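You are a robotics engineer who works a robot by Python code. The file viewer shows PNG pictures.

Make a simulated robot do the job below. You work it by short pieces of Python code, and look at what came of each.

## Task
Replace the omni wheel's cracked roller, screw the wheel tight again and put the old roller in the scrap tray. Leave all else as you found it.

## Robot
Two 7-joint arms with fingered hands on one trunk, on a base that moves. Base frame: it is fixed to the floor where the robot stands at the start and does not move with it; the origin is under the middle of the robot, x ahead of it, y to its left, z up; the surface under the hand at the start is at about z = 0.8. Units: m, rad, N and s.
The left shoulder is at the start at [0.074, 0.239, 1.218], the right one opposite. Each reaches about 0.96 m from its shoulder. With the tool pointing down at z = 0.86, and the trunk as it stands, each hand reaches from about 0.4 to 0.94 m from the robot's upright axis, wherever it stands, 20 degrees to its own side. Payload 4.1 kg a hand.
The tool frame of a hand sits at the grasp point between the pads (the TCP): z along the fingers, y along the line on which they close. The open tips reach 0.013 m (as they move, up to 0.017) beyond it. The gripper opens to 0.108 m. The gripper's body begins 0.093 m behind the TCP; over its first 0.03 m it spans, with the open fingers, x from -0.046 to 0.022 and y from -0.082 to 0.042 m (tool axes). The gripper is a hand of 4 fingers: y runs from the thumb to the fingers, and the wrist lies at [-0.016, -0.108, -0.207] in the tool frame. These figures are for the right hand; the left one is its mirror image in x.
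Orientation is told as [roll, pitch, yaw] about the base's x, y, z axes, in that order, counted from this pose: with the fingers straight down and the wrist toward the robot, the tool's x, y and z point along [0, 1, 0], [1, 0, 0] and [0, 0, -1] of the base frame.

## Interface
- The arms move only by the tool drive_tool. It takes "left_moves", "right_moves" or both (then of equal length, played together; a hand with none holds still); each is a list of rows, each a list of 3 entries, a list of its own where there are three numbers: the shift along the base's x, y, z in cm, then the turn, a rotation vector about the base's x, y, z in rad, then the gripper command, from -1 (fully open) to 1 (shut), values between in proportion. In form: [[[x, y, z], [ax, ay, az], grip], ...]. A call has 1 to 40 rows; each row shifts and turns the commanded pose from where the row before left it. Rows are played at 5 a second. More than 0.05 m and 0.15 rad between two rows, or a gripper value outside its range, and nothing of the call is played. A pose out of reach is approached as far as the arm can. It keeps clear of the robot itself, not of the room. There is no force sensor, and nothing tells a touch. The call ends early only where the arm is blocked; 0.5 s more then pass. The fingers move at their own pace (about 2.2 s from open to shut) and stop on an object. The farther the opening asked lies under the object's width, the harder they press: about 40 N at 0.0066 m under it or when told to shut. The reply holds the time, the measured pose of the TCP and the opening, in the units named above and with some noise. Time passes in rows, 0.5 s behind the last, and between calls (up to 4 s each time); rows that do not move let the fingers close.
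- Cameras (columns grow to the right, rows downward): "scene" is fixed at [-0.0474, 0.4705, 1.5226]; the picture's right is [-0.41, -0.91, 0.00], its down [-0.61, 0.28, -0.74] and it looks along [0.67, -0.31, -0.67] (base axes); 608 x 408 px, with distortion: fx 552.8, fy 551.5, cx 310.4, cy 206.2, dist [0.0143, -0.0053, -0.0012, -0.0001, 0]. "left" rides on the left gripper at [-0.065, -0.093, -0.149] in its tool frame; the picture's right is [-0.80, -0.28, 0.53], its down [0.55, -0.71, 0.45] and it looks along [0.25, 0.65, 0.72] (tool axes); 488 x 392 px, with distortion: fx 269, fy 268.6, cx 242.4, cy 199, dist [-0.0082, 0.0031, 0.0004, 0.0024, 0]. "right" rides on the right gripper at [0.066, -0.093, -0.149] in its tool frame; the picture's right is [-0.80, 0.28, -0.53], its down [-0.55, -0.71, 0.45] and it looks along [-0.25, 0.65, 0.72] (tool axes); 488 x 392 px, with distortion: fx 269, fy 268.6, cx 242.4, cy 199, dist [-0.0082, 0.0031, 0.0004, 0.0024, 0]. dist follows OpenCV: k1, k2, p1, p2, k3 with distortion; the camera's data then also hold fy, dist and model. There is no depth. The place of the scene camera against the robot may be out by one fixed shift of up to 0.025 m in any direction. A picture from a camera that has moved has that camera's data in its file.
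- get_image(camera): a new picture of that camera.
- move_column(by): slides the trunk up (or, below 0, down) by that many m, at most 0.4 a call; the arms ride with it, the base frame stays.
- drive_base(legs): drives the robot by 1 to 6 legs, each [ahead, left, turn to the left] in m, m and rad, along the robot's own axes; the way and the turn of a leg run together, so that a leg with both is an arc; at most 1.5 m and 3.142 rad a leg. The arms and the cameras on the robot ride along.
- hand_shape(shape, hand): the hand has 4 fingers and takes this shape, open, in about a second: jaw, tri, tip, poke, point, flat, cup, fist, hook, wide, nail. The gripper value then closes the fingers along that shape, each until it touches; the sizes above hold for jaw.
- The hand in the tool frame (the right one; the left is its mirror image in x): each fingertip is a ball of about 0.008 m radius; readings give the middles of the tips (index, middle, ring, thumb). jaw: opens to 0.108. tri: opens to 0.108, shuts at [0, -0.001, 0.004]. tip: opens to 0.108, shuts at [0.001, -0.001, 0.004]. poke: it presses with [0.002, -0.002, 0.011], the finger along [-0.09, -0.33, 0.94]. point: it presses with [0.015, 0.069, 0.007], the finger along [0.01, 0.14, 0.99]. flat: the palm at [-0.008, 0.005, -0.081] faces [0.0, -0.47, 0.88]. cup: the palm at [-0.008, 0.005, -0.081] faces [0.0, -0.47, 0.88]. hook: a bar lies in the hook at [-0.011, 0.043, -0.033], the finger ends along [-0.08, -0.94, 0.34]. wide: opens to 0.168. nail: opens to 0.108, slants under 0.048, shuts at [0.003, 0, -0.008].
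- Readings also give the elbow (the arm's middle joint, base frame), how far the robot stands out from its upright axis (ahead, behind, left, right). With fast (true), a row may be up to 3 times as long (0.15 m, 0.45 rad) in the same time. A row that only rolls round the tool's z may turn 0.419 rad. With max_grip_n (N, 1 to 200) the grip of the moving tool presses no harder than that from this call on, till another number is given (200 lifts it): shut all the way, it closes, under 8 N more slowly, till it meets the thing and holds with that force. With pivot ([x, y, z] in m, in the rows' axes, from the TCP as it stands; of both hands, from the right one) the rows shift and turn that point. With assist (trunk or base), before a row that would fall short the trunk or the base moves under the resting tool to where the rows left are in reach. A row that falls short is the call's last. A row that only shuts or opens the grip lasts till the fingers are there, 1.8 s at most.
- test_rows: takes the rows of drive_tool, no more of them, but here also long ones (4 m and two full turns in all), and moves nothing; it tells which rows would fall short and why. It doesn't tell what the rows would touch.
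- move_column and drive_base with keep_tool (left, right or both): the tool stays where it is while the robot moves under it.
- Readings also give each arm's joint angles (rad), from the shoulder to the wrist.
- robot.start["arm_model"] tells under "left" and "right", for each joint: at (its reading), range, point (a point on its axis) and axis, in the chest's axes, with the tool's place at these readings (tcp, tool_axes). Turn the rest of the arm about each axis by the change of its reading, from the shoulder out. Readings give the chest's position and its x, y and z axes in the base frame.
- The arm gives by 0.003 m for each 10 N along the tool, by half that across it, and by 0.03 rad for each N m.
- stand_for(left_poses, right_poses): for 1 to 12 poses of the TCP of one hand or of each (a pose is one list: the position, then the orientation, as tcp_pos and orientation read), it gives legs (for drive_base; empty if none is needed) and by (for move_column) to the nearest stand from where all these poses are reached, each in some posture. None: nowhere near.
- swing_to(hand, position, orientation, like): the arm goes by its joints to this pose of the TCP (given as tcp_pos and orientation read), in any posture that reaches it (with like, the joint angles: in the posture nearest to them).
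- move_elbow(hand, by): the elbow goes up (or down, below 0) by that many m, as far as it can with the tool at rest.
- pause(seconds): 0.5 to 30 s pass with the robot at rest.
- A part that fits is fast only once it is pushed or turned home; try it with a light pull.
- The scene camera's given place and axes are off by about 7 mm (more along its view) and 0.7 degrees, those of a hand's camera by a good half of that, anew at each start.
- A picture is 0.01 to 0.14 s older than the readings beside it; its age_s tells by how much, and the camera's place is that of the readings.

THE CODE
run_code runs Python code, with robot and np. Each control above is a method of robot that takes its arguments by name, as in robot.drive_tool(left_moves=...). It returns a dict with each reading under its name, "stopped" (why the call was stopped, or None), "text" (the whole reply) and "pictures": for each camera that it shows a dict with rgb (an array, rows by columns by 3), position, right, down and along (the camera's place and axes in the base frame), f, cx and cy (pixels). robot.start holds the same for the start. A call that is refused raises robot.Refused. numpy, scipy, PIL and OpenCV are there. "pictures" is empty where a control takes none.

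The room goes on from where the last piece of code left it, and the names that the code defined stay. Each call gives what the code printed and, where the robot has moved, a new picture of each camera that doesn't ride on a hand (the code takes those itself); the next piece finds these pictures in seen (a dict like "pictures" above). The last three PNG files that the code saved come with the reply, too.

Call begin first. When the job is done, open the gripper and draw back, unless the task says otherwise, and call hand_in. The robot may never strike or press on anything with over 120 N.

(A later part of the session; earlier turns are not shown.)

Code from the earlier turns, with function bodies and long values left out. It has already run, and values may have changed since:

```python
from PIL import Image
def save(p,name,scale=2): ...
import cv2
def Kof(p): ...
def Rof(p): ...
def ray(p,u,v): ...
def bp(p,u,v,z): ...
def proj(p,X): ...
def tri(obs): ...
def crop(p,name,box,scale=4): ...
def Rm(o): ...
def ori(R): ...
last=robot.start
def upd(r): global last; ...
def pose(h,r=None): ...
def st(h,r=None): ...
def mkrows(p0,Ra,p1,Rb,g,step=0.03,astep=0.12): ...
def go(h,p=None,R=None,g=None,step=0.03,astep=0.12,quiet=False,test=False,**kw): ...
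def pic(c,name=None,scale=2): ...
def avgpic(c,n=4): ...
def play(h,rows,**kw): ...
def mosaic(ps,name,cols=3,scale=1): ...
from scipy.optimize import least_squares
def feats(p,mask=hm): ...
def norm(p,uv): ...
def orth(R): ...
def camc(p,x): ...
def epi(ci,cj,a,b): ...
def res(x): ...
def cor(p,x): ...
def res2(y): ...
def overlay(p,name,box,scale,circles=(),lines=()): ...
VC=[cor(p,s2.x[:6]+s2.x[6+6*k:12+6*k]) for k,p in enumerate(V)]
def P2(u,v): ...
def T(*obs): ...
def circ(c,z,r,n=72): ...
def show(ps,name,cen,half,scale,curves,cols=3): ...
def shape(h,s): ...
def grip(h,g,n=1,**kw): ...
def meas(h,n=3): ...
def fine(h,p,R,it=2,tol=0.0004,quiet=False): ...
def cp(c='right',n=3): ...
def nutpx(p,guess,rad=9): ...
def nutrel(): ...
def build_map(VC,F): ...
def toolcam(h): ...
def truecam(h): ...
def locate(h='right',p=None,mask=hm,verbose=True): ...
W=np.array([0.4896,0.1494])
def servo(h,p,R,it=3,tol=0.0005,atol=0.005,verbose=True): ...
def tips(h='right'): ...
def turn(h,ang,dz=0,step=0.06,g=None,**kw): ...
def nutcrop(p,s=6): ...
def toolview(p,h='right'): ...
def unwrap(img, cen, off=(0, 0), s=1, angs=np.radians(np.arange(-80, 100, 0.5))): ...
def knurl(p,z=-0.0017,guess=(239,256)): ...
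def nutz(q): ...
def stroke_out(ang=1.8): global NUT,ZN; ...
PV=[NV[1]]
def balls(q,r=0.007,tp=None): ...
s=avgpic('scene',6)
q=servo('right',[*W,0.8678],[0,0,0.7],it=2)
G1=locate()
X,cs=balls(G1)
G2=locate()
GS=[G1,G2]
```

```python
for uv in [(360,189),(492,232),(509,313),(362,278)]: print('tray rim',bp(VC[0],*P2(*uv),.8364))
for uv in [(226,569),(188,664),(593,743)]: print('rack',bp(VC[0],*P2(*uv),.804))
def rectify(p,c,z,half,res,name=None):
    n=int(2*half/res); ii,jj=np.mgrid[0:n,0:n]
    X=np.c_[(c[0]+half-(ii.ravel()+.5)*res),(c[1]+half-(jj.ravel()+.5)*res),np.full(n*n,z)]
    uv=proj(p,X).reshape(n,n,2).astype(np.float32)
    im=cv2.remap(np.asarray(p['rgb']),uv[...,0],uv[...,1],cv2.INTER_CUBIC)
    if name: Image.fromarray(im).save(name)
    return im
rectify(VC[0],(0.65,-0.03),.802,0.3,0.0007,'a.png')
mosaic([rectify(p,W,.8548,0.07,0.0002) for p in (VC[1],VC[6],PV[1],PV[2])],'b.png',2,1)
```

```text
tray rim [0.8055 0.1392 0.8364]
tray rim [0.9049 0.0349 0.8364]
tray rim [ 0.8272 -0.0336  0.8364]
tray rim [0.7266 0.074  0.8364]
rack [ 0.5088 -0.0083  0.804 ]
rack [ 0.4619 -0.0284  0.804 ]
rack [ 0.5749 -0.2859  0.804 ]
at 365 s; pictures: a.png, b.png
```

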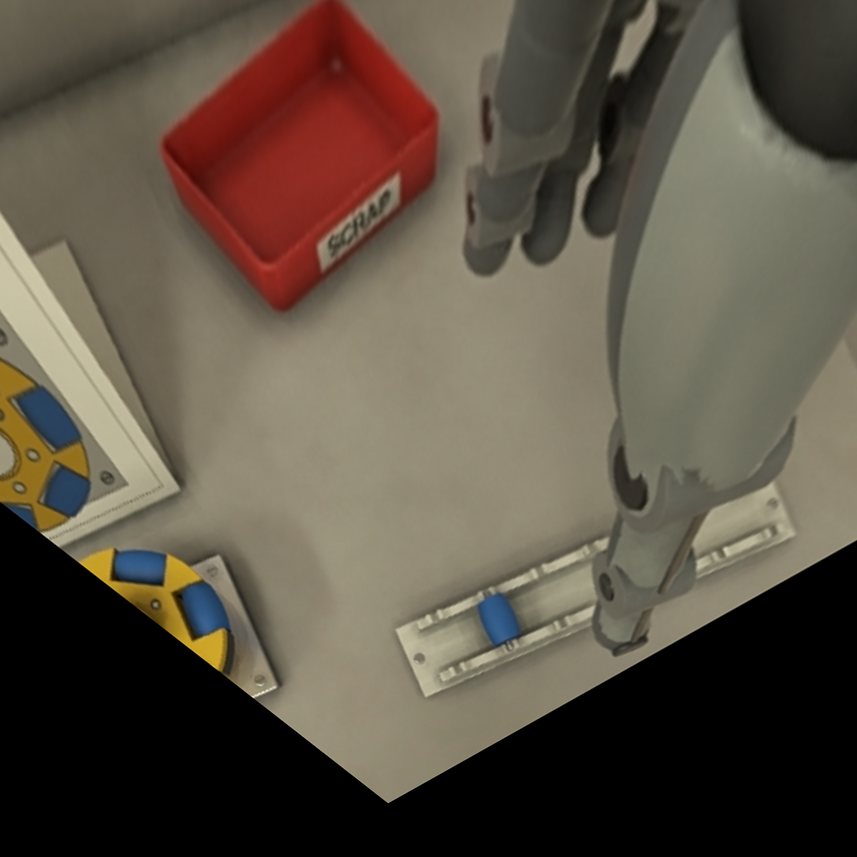

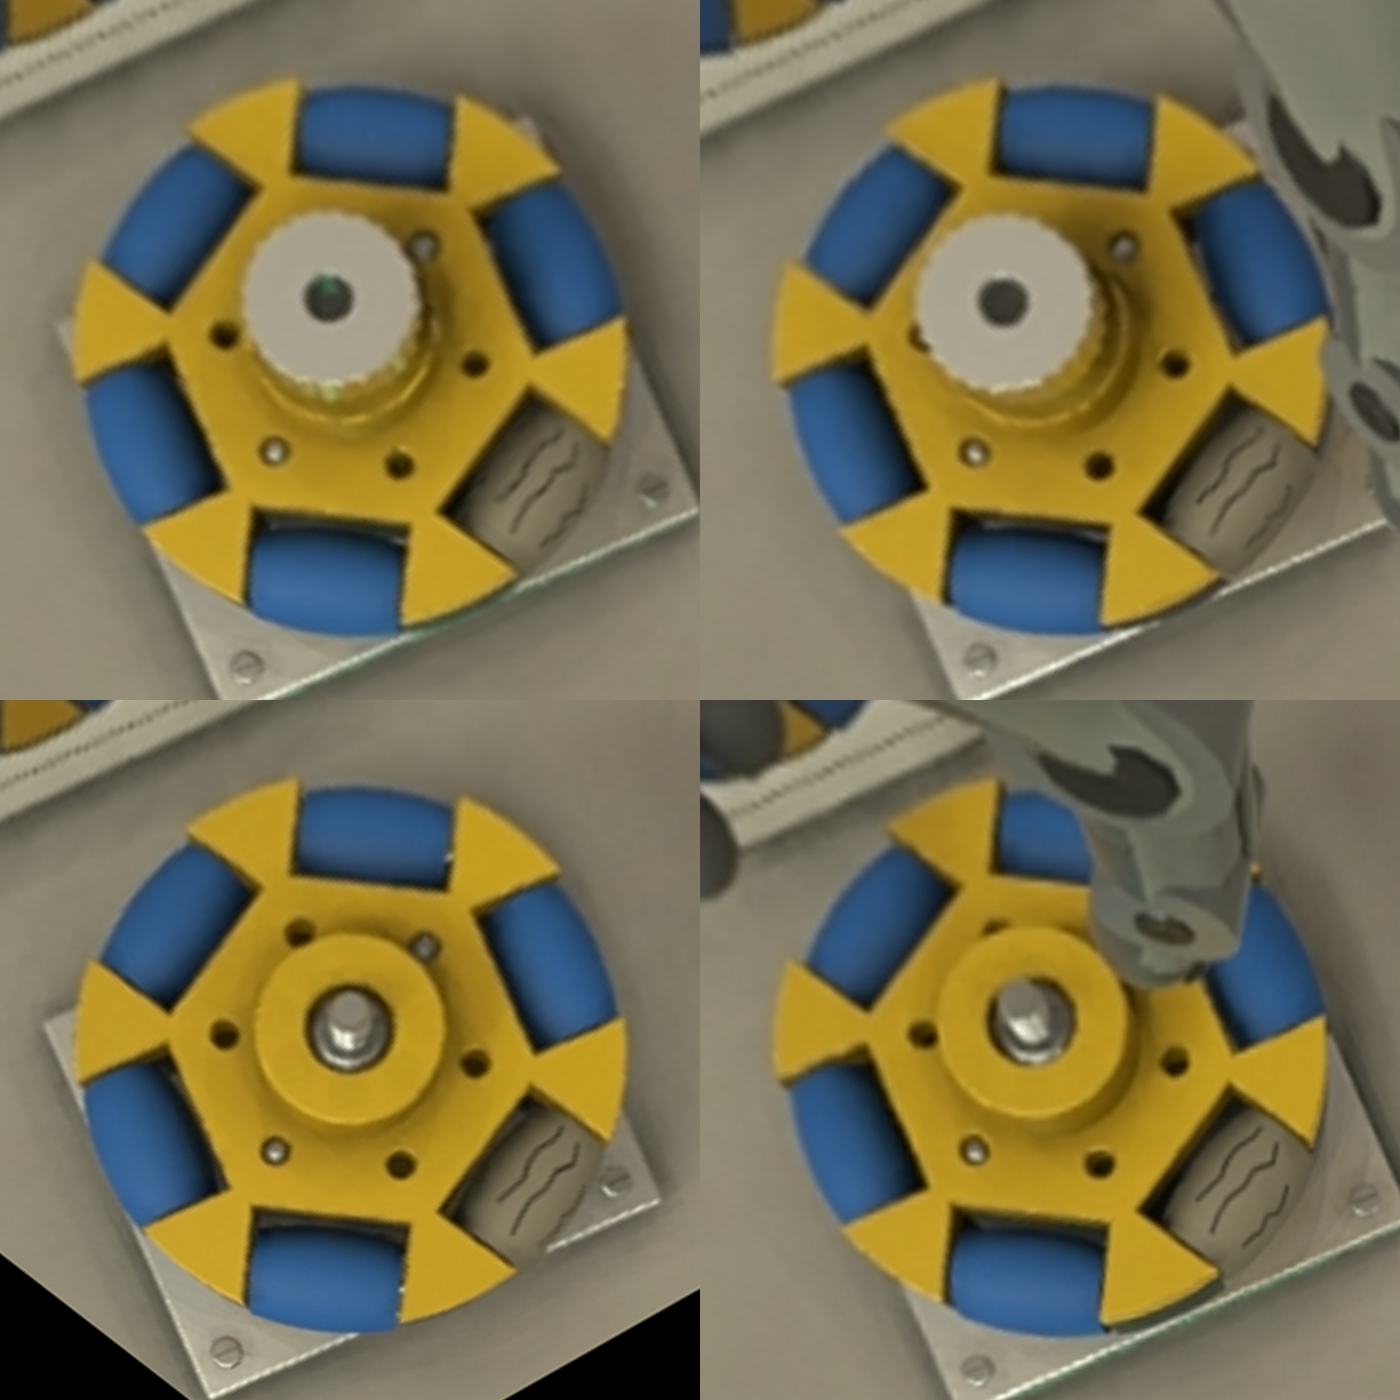

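```python
PP=np.array([0.68,-0.08])
go('right',[0.56,0.03,0.925],[0,0,0.8],step=0.02,astep=0.05,quiet=True)
go('right',[*PP,0.90],[0,0,1.0],step=0.02,astep=0.05)
go('right',[*PP,0.835],step=0.012); robot.pause(seconds=.5); q=locate()
ims=[overlay(q,None,(140,180,330,370),3)]
for z in [0.826,0.823,0.821,0.8195,0.818,0.8165]:
    go('right',[*PP,z],step=0.004,quiet=True); q=locate(verbose=False); print(z,q['n'],q['tcp'][0],last['right_tcp_pos'])
    ims.append(overlay(q,None,(140,180,330,370),3))
    if last['right_tcp_pos'][2]-z>0.003: break
mosaic(ims[-6:],'a.png',3,1); tips()
```

```text
right t 369.6 pos [ 0.6784 -0.0807  0.9023] ori [-0.005  0.     0.988] open 0.0255 stop None q [ 1.988  0.452 -2.576  1.396 -2.33  -0.321 -1.681]
right t 371.4 pos [ 0.6797 -0.08    0.8379] ori [-0.005  0.     0.996] open 0.0255 stop None q [ 1.833  0.443 -2.499  1.312 -2.395 -0.267 -1.712]
loc n 0 rms -1.00 tcp [ 0.6799 -0.0802  0.8381] ori [-0.0057  0.0022  0.9966] read [ 0.6797 -0.08    0.8379] [-0.005  0.     0.996]
0.826 0 [ 0.6788 -0.0807  0.829 ] [0.6804, -0.0807, 0.8278]
0.823 0 [ 0.679  -0.0805  0.8247] [0.6797, -0.0807, 0.8243]
0.821 0 [ 0.6796 -0.0785  0.8233] [0.6792, -0.0793, 0.823]
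0.8195 0 [ 0.6792 -0.0777  0.8211] [0.6797, -0.0803, 0.8215]
0.818 0 [ 0.6794 -0.0786  0.82  ] [0.6796, -0.0792, 0.8188]
0.8165 0 [ 0.6797 -0.0784  0.82  ] [0.6799, -0.0791, 0.8188]
open 0.0241 tips [[0.009, 0.0169, 0.004], [-0.0099, 0.0167, 0.0036], [-0.0008, -0.0231, 0.0031]]
at 377 s; pictures: scene, a.png
```

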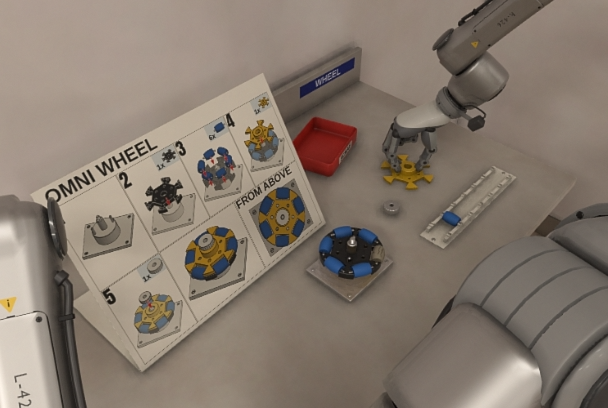

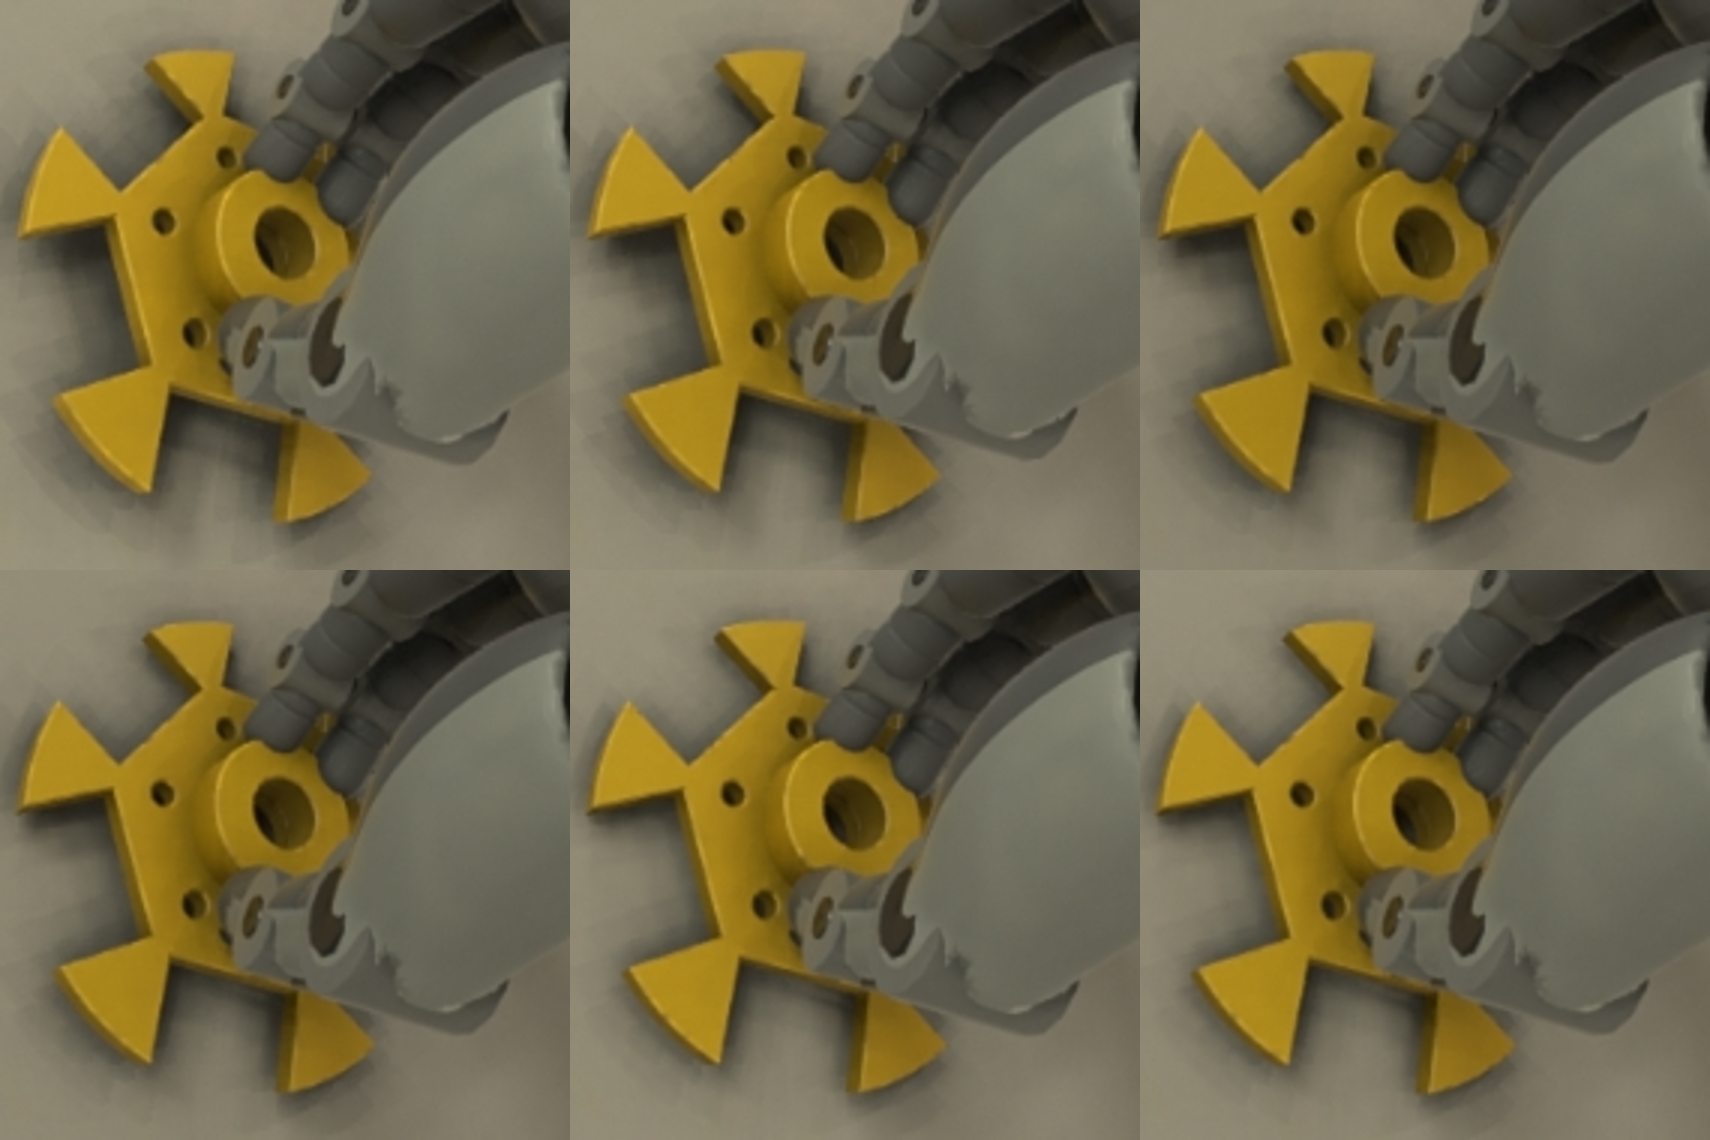

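```python
go('right',[*PP,0.815],step=0.004,quiet=True); q=locate(); ims=[overlay(q,None,(140,180,330,370),3)]
grip('right',0.4,2); grip('right',0.2,2); q=locate(); ims.append(overlay(q,None,(140,180,330,370),3)); tips(); PT=[q]
go('right',[*PP,0.84],step=0.005,quiet=True)
go('right',[*PP,0.90],step=0.02,quiet=True); robot.pause(seconds=.5); q=locate(); PT.append(q); save(q,'b.png')
mosaic(ims,'a.png',2,1)
```

```text
loc n 0 rms -1.00 tcp [ 0.6795 -0.0791  0.8207] ori [-0.0045 -0.0022  0.9974] read [ 0.68   -0.0793  0.8185] [-0.006 -0.004  0.996]
loc n 0 rms -1.00 tcp [ 0.6796 -0.0783  0.8193] ori [-0.0053  0.0036  0.9959] read [ 0.68   -0.0786  0.819 ] [-0.007  0.003  0.994]
open 0.0442 tips [[0.0093, 0.03, 0.0039], [-0.0101, 0.0306, 0.0046], [-0.0026, -0.0278, 0.0033]]
loc n 13 rms 0.35 tcp [ 0.6804 -0.0799  0.903 ] ori [-0.0051  0.0024  0.9968] read [ 0.6786 -0.0779  0.9018] [-0.004  0.     1.   ]
at 383 s; pictures: scene, b.png, a.png
```

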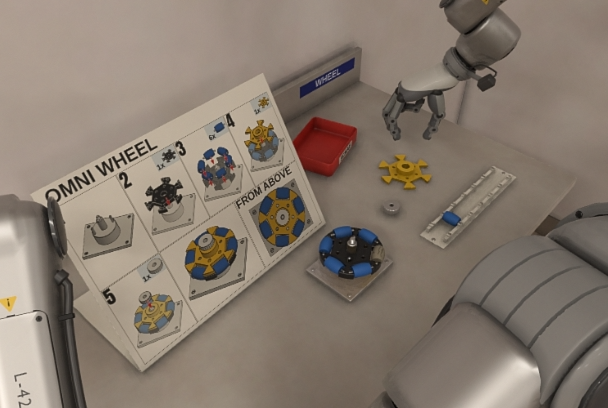

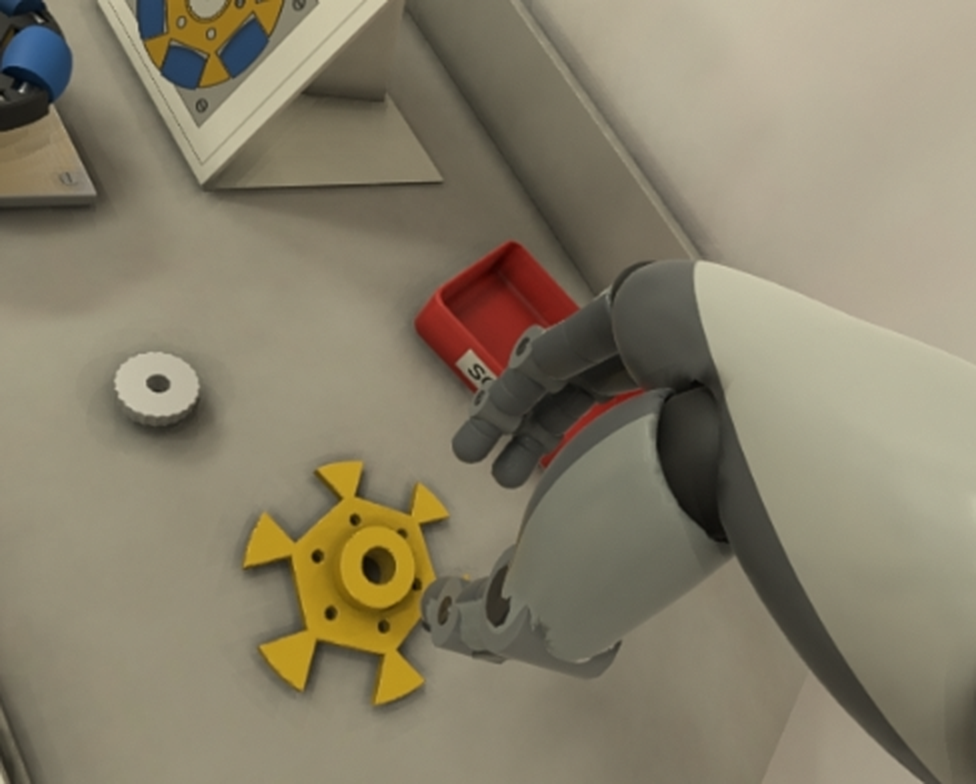

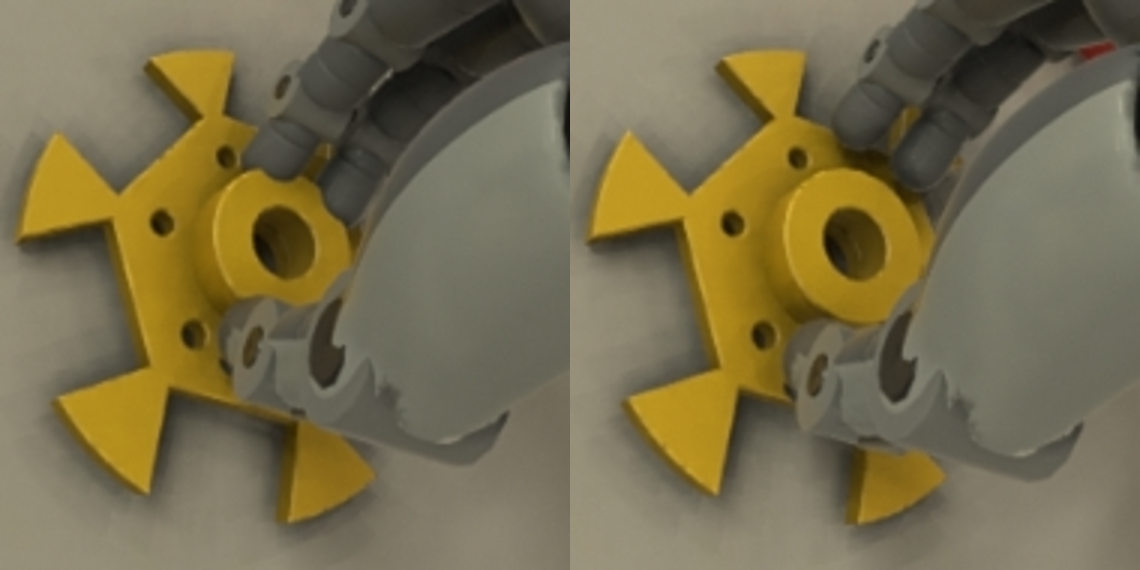

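```python
OV=[]
for p,o in [([0.52,0.08,0.92],[0,0,0.95]),([0.49,0.10,0.90],[0,0,0.95]),([0.50,0.09,0.90],[0,0,0.2]),([0.49,0.10,0.895],[0,-0.3,0.6])]:
    r=go('right',p,o,quiet=True)
    if r.get('bad'): break
    robot.pause(seconds=.5); OV.append(locate(p=cp(n=4)))
show(OV,'a.png',[0.478,0.132,.85],90,4,[],2)
mosaic([rectify(p,W,.849,0.07,0.0002) for p in OV],'b.png',2,1)
```

```text
loc n 409 rms 0.26 tcp [0.5188 0.0801 0.9191] ori [0.0021 0.0008 0.9441] read [0.5187 0.0785 0.9196] [-0.003  0.002  0.943]
loc n 394 rms 0.27 tcp [0.4899 0.1002 0.8989] ori [ 0.0022 -0.0001  0.9444] read [0.4896 0.1003 0.8993] [-0.002  0.     0.943]
loc n 142 rms 0.29 tcp [0.4997 0.0904 0.9013] ori [-0.0019  0.0018  0.192 ] read [0.5002 0.0917 0.9005] [-0.003  0.001  0.191]
loc n 448 rms 0.25 tcp [0.49   0.1006 0.8958] ori [ 0.0045 -0.2981  0.5897] read [0.4894 0.1002 0.8959] [ 0.001 -0.296  0.589]
at 391 s; pictures: scene, a.png, b.png
```

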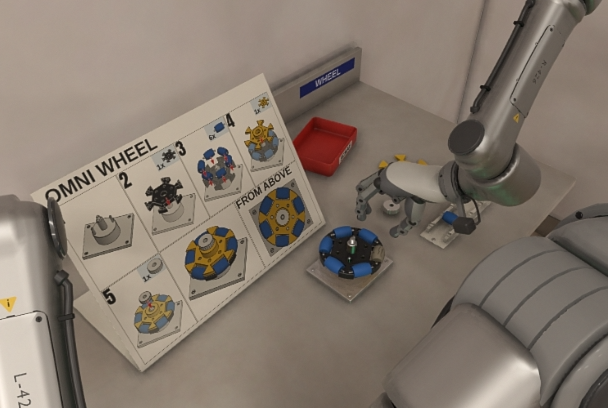

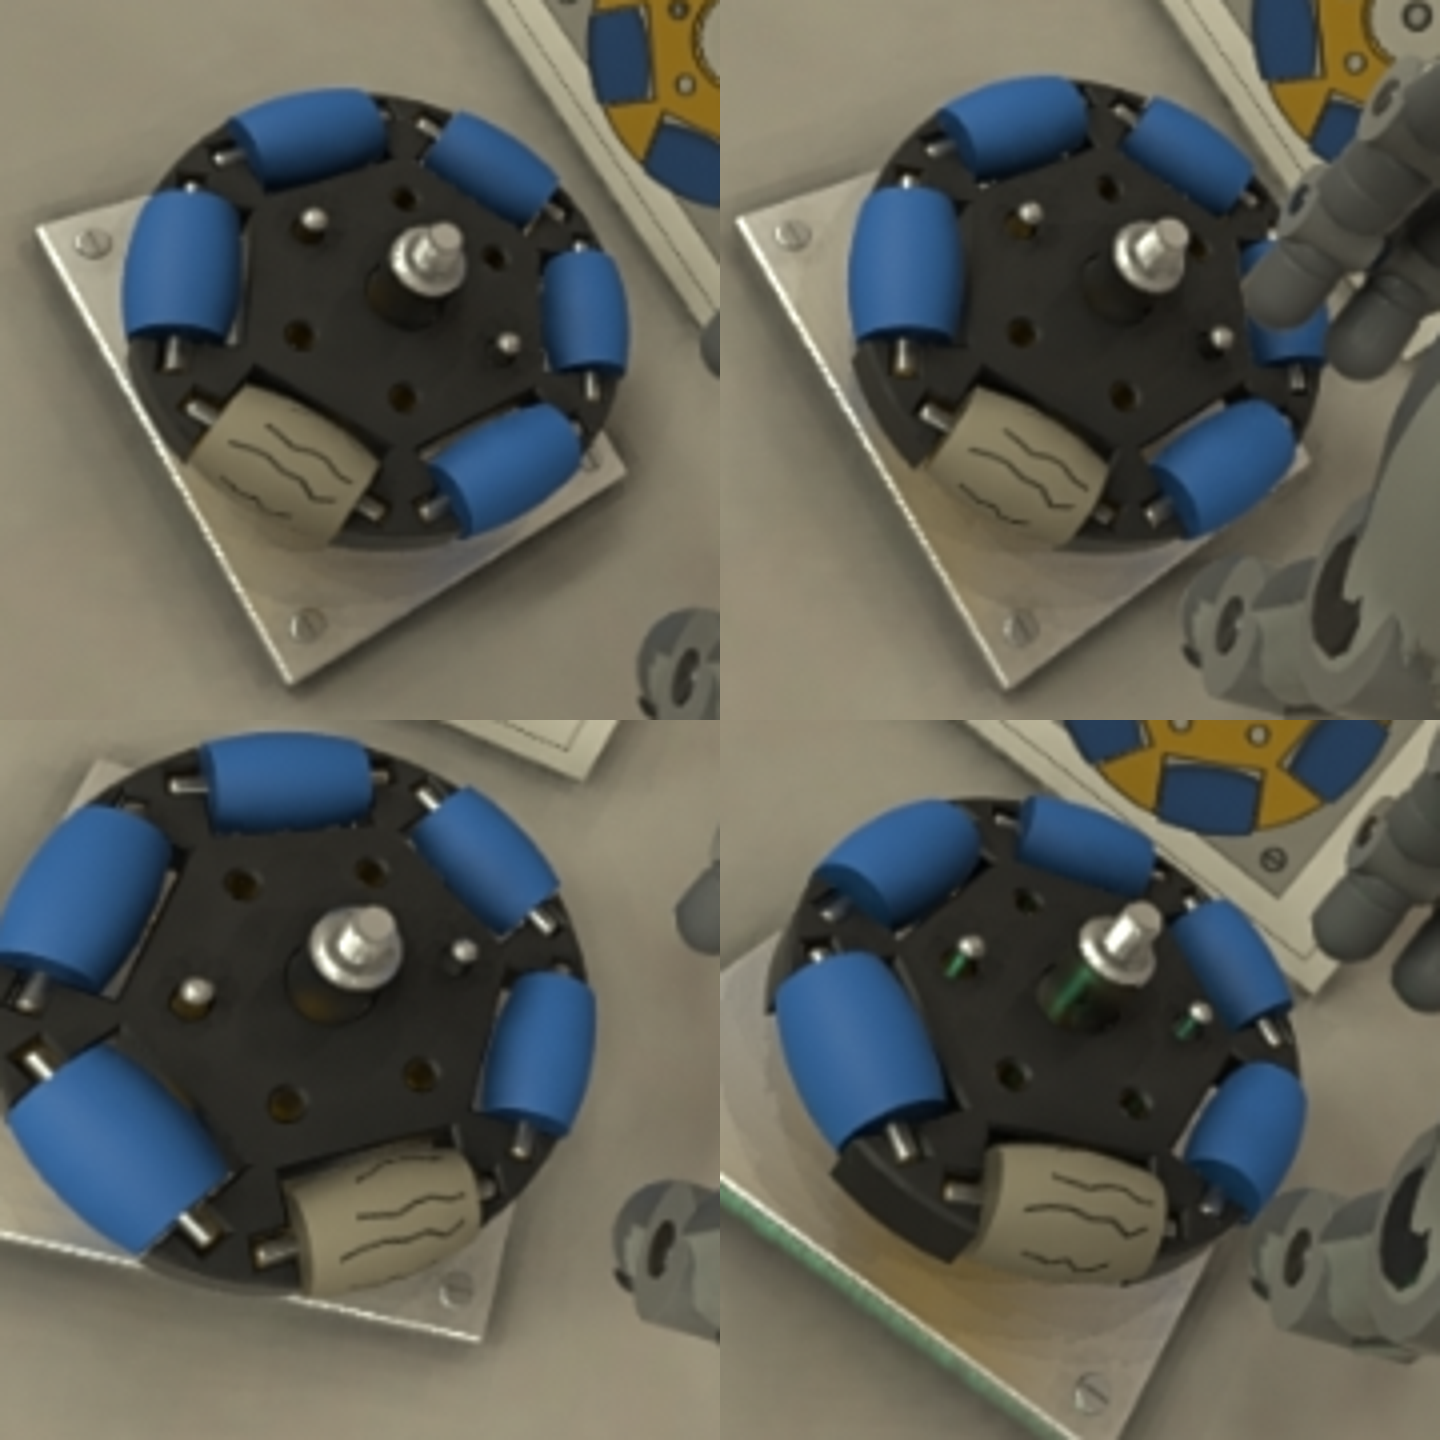

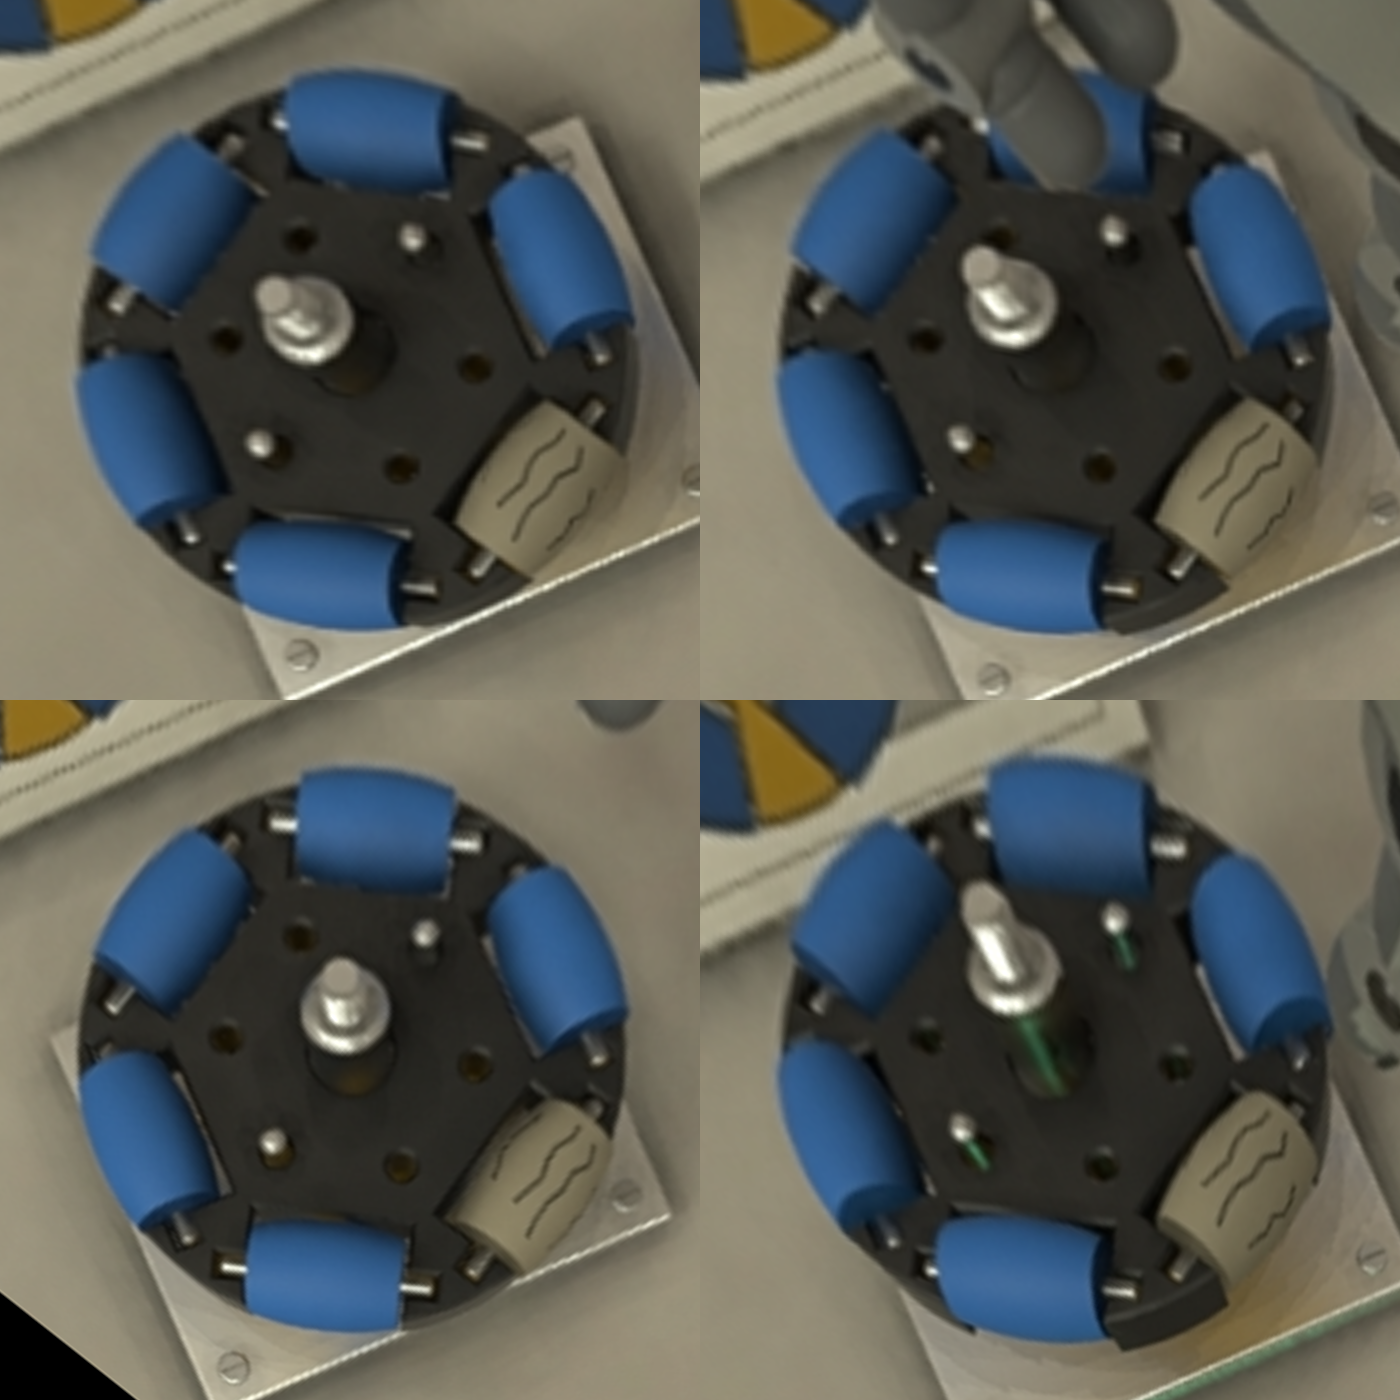

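```python
def TS(ps,cen,half,scale,cols,*obs):
    o=[]
    for k,u,v in obs:
        c=proj(ps[k],cen)[0].round()-half; S=2*half*scale
        o.append((ps[k],(u-(k%cols)*S+.5)/scale-.5+c[0],(v-(k//cols)*S+.5)/scale-.5+c[1]))
    X,e=tri(o); return X,np.abs(e).max()
f=lambda *o:TS(OV,[0.478,0.132,.85],90,4,2,*o)
print('hole',f((0,300,335),(1,1020,333),(2,286,1103),(3,1014,1074)))
print('hole',f((0,402,398),(1,1124,397),(2,419,1074),(3,1135,1102)))
print('pintop',f((0,314,218),(1,1030,213),(2,197,992),(3,971,947)))
print('pintop',f((0,509,343),(1,1221,337),(2,463,951),(3,1200,1012)))
print('stud',f((0,445,240),(1,1172,234),(2,373,922),(3,1143,915)))
print('axle end',f((0,190,405),(1,923,408),(2,256,1253),(3,947,1189)))
A0=np.radians(-125.5)
def roller_curves(c,ax,Rm_=.0105,Re=.0083,L=.015,Lp=.021,rp=.0015,col=(255,0,0)):
    ax=np.array(ax,float); ax/=np.linalg.norm(ax); e1=np.cross(ax,[0,0,1.]); e1/=np.linalg.norm(e1); e2=np.cross(e1,ax)
    a=np.linspace(0,2*np.pi,37); out=[]
    for s,r in [(-L,Re),(0,Rm_),(L,Re),(-Lp,rp),(Lp,rp)]:
        out.append((c+s*ax+r*(np.outer(np.cos(a),e1)+np.outer(np.sin(a),e2)),col))
    out.append((np.array([c-Lp*ax,c+Lp*ax]),col))
    return out
def seat(k,rad=.0445,z=.8475):
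    a=A0+k*np.pi/3; return np.array([W[0]+rad*np.cos(a),W[1]+rad*np.sin(a),z]),np.array([-np.sin(a),np.cos(a),0])
cur=sum([roller_curves(*seat(k)) for k in (0,1,-1)],[])
show(OV,'a.png',seat(0)[0]+[.005,.005,0],60,6,cur,2)
```

```text
hole (array([0.4659, 0.139 , 0.8495]), np.float64(0.7))
hole (array([0.4861, 0.1242, 0.8492]), np.float64(0.4))
pintop (array([0.469 , 0.1637, 0.8553]), np.float64(0.3))
pintop (array([0.5095, 0.1344, 0.8548]), np.float64(0.2))
stud (array([0.4899, 0.1497, 0.8756]), np.float64(0.5))
axle end (array([0.4453, 0.1254, 0.847 ]), np.float64(0.6))
at 391 s; pictures: a.png
```

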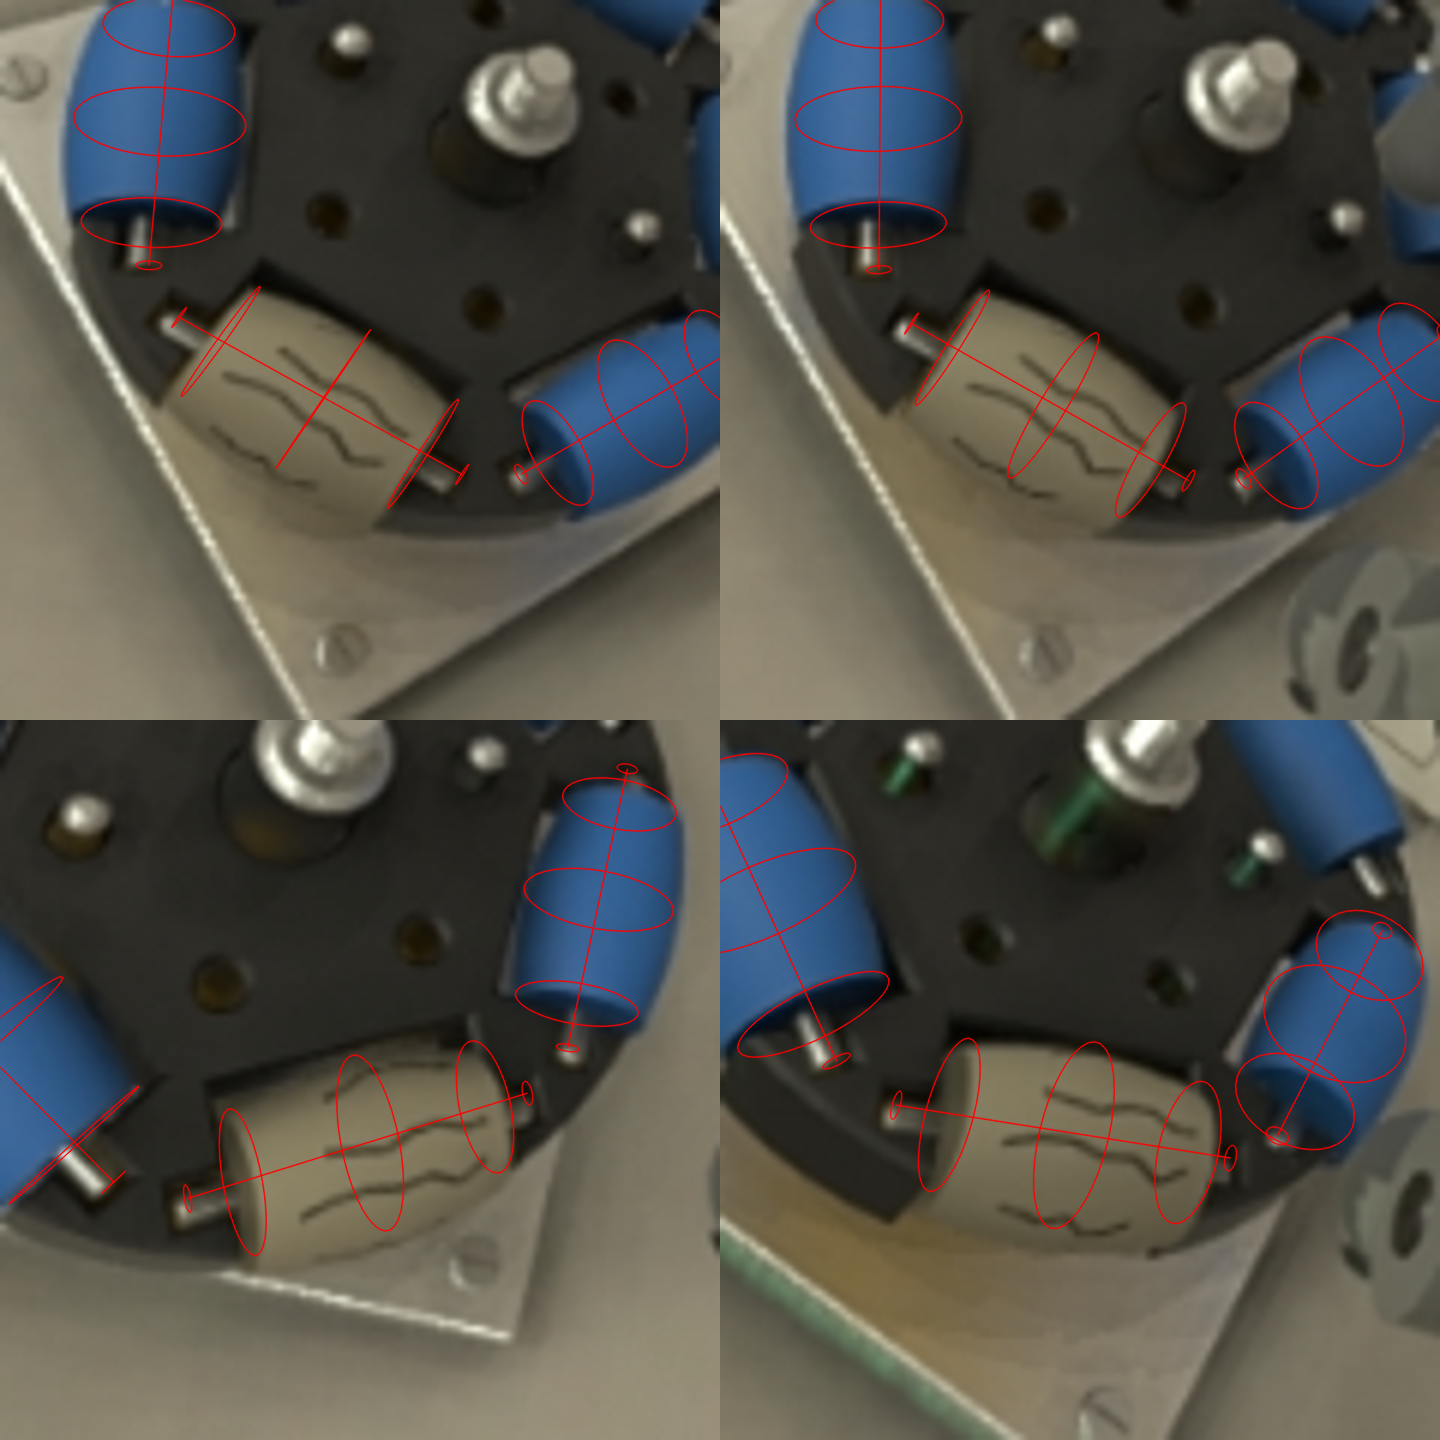

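```python
def bluemask(p,s=4):
    im=cv2.resize(np.asarray(p['rgb']),None,fx=s,fy=s,interpolation=cv2.INTER_CUBIC).astype(float)
    return (im[...,2]-im[...,0])/(im.sum(2)/3+25)
def contour_pts(p,cen,thr=0.25,s=4,minarea=300):
    m=(bluemask(p,s)>thr).astype(np.uint8)
    cs,_=cv2.findContours(m,cv2.RETR_EXTERNAL,cv2.CHAIN_APPROX_NONE)
    uv=(proj(p,cen)[0]+.5)*s-.5
    c=max([c for c in cs if cv2.contourArea(c)>minarea],key=lambda c:cv2.pointPolygonTest(c,tuple(map(float,uv)),True))
    return ((c[::3,0]+.5)/s-.5)
def roller_pts(c,ax,sh):
    Rm_,Re,L=sh
    ax=ax/np.linalg.norm(ax); e1=np.cross(ax,[0.01,0.02,1.]); e1/=np.linalg.norm(e1); e2=np.cross(e1,ax)
    a=np.linspace(0,2*np.pi,48,endpoint=False); ring=np.outer(np.cos(a),e1)+np.outer(np.sin(a),e2)
    return np.vstack([c+s*L*ax+(Rm_-(Rm_-Re)*s*s)*ring for s in np.linspace(-1,1,9)])
from scipy.spatial import ConvexHull
def hulld(uv,pts):
    H=ConvexHull(uv); return (pts@H.equations[:,:2].T+H.equations[:,2]).max(1)
ks=[1,2,3,4,5]
obs=[(k,p,contour_pts(p,seat(k)[0])) for k in ks for i,p in enumerate(OV) if not (i==1 and k in (1,2))]
def axv(a,t): return np.array([np.cos(a)*np.cos(t),np.sin(a)*np.cos(t),np.sin(t)])
def f(x):
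    return np.concatenate([hulld(proj(p,roller_pts(x[3+5*(k-1):6+5*(k-1)],axv(*x[6+5*(k-1):8+5*(k-1)]),x[:3])),pts) for k,p,pts in obs])
x0=np.r_[.011,.009,.015,np.concatenate([np.r_[seat(k)[0],A0+k*np.pi/3+np.pi/2,0] for k in ks])]
s=least_squares(f,x0,loss='soft_l1',f_scale=.3,x_scale=np.r_[[.001]*3,np.tile([.001]*3+[.05]*2,5)],diff_step=None)
print(s.x[:3],np.median(abs(s.fun))); SH=s.x[:3].copy()
Y=s.x[3:].reshape(5,5)
for k,y in zip(ks,Y): d=y[:2]-W; print(k,y,'rad',np.linalg.norm(d),'ang',np.degrees(np.arctan2(d[1],d[0]))-60*k,'axis',np.degrees(y[3])-90-60*k)
```

```text
[0.0103 0.0091 0.0137] 0.4375939069853274
1 [ 0.5082  0.1083  0.8479  0.4299 -0.098 ] rad 0.04513085404400294 ang -125.61985579411336 axis -125.36574263711594
2 [ 0.5329  0.1446  0.8492  1.3292 -0.2431] rad 0.043593436676172555 ang -126.25642148503222 axis -133.842553366781
3 [0.5153 0.1842 0.8487 2.6776 0.2868] rad 0.04332001491853252 ang -126.46899319256895 axis -116.58312133281058
4 [0.4726 0.1905 0.8472 3.5645 0.1547] rad 0.0445209402644875 ang -127.52169210228732 axis -125.7676860780036
5 [0.4444 0.1546 0.8486 4.5635 0.1495] rad 0.04548667051490375 ang -126.5892958366777 axis -128.53248051151814
at 391 s; pictures: none, as the robot has not moved
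```

```python
im=np.asarray(OV[2]['rgb'])
for k in (5,4,1):
    uv=proj(OV[2],seat(k)[0])[0].round().astype(int); print(k,uv,im[uv[1],uv[0]-18:uv[0]+19:2].tolist())
ims=[]
for i in (0,2):
    p=OV[i]; u,v=proj(p,[*W,.85])[0].round().astype(int)
    ims.append(overlay(p,None,(u-90,v-90,u+90,v+90),4.5,lines=[(pts,(255,255,0)) for k,pp,pts in obs if pp is p]))
mosaic(ims,'a.png',2,1)
```

```text
5 [ 88 279] [[60, 106, 160], [62, 109, 162], [65, 111, 162], [68, 111, 163], [69, 112, 163], [69, 112, 161], [68, 111, 160], [67, 109, 159], [63, 106, 156], [60, 104, 154], [57, 101, 151], [54, 98, 148], [51, 94, 143], [48, 90, 138], [47, 88, 133], [43, 82, 124], [40, 76, 116], [36, 68, 104], [31, 59, 88]]
4 [ 78 218] [[62, 103, 150], [56, 104, 159], [57, 105, 160], [59, 106, 160], [59, 105, 158], [60, 105, 157], [58, 102, 154], [56, 101, 152], [54, 98, 149], [53, 96, 145], [49, 92, 138], [46, 86, 131], [44, 82, 124], [41, 77, 116], [37, 69, 104], [32, 60, 90], [26, 48, 72], [19, 33, 49], [46, 48, 50]]
1 [191 255] [[40, 39, 34], [39, 38, 34], [31, 32, 33], [33, 44, 57], [28, 53, 78], [37, 69, 104], [47, 84, 126], [52, 92, 139], [56, 98, 148], [55, 98, 149], [53, 97, 148], [52, 97, 147], [49, 92, 141], [46, 88, 134], [42, 80, 122], [41, 72, 106], [76, 86, 95], [121, 116, 100], [125, 119, 99]]
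at 391 s; pictures: a.png
```

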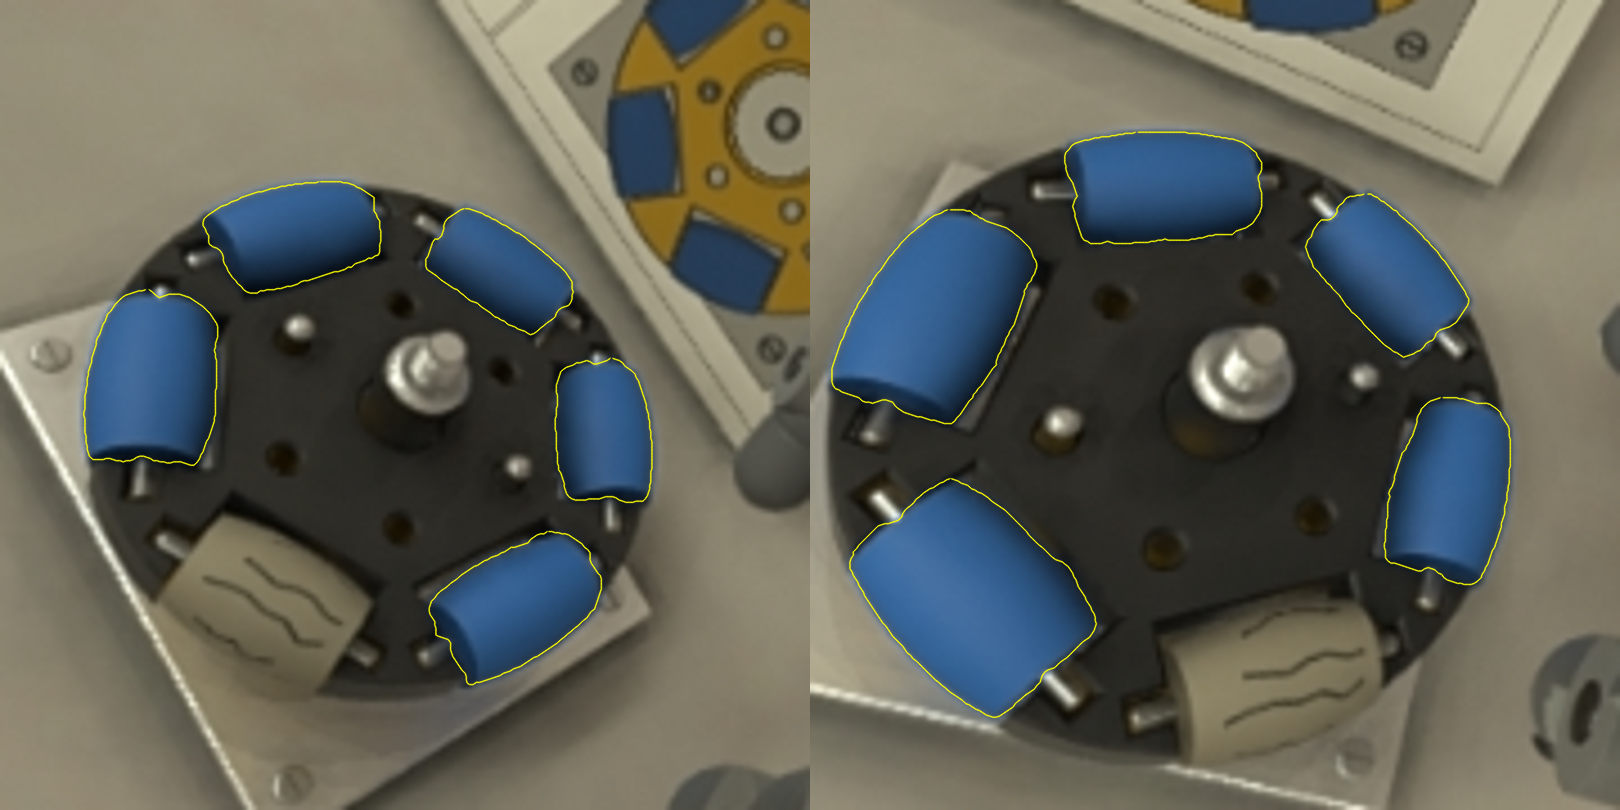

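```python
A0=np.radians(-126.0); WB=np.array([0.4893,0.1493])
def seat(k,rad=.0456,z=.847):
    a=A0+k*np.pi/3; return np.array([WB[0]+rad*np.cos(a),WB[1]+rad*np.sin(a),z]),np.array([-np.sin(a),np.cos(a),0])
RK=dict(Rm_=.011,Re=.009,L=.0148,Lp=.0215)
cur=sum([roller_curves(*seat(k),**RK) for k in (0,1,-1)],[])
show(OV,'a.png',seat(0)[0]+[.005,.005,0],60,6,cur,2)
C0,AX0=seat(0); Rg=Rm([0,-0.63,A0+np.pi]); GC=np.array([0,-0.0003,0.0033])
Pg=C0-Rg@GC; print(C0,Pg)
grip('right',0.35,2)
pre=Pg-Rg[:,2]*0.04
go('right',pre,Rg,test=True)
r=go('right',pre,Rg,step=0.015,astep=0.08); q=servo('right',pre,Rg); tips()
X,cs=balls(q); overlay(q,'b.png',(0,0,488,392),2,cs,[(proj(q,X_),c) for X_,c in roller_curves(C0,AX0,**RK)])
```

```text
[0.4625 0.1124 0.847 ] [0.4615 0.111  0.8498]
right hand would fall short: row 1, 2, 3, 4 (row 1: joint 5 at its end (1 is at the shoulder); short by 0.006 m and 0.07 rad; another posture of the arm reaches the last pose; with assist the robot looks for a place from which the rows are in reach)
right fingertips at the last pose, as now bent (base frame): [[0.454, 0.116, 0.895], [0.469, 0.104, 0.895], [0.444, 0.043, 0.927], [0.438, 0.076, 0.866]]
MSG: ['right hand out of reach, approached as far as the arm can: row 1 (row 1: joint 5 at its end (1 is at the shoulder); short by 0.003 m and 0.035 rad)']
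STOPPED/OFF None err [0.0374 0.0082 0.0125] 0.4289122192742112
right t 393.2 pos [0.485  0.1002 0.8947] ori [ 0.002 -0.334  0.63 ] open 0.0347 stop None q [ 1.641  0.433 -1.806  2.136 -2.868  1.187 -1.211]
too far
servo n 423 it 0 err mm [38.7356  7.6296 12.3664] rad [-0.2048  0.2141 -0.3056]
open 0.0347 tips [[0.0088, 0.025, 0.004], [-0.0096, 0.0255, 0.0037], [-0.002, -0.0264, 0.003]]
at 394 s; pictures: scene, a.png, b.png
```

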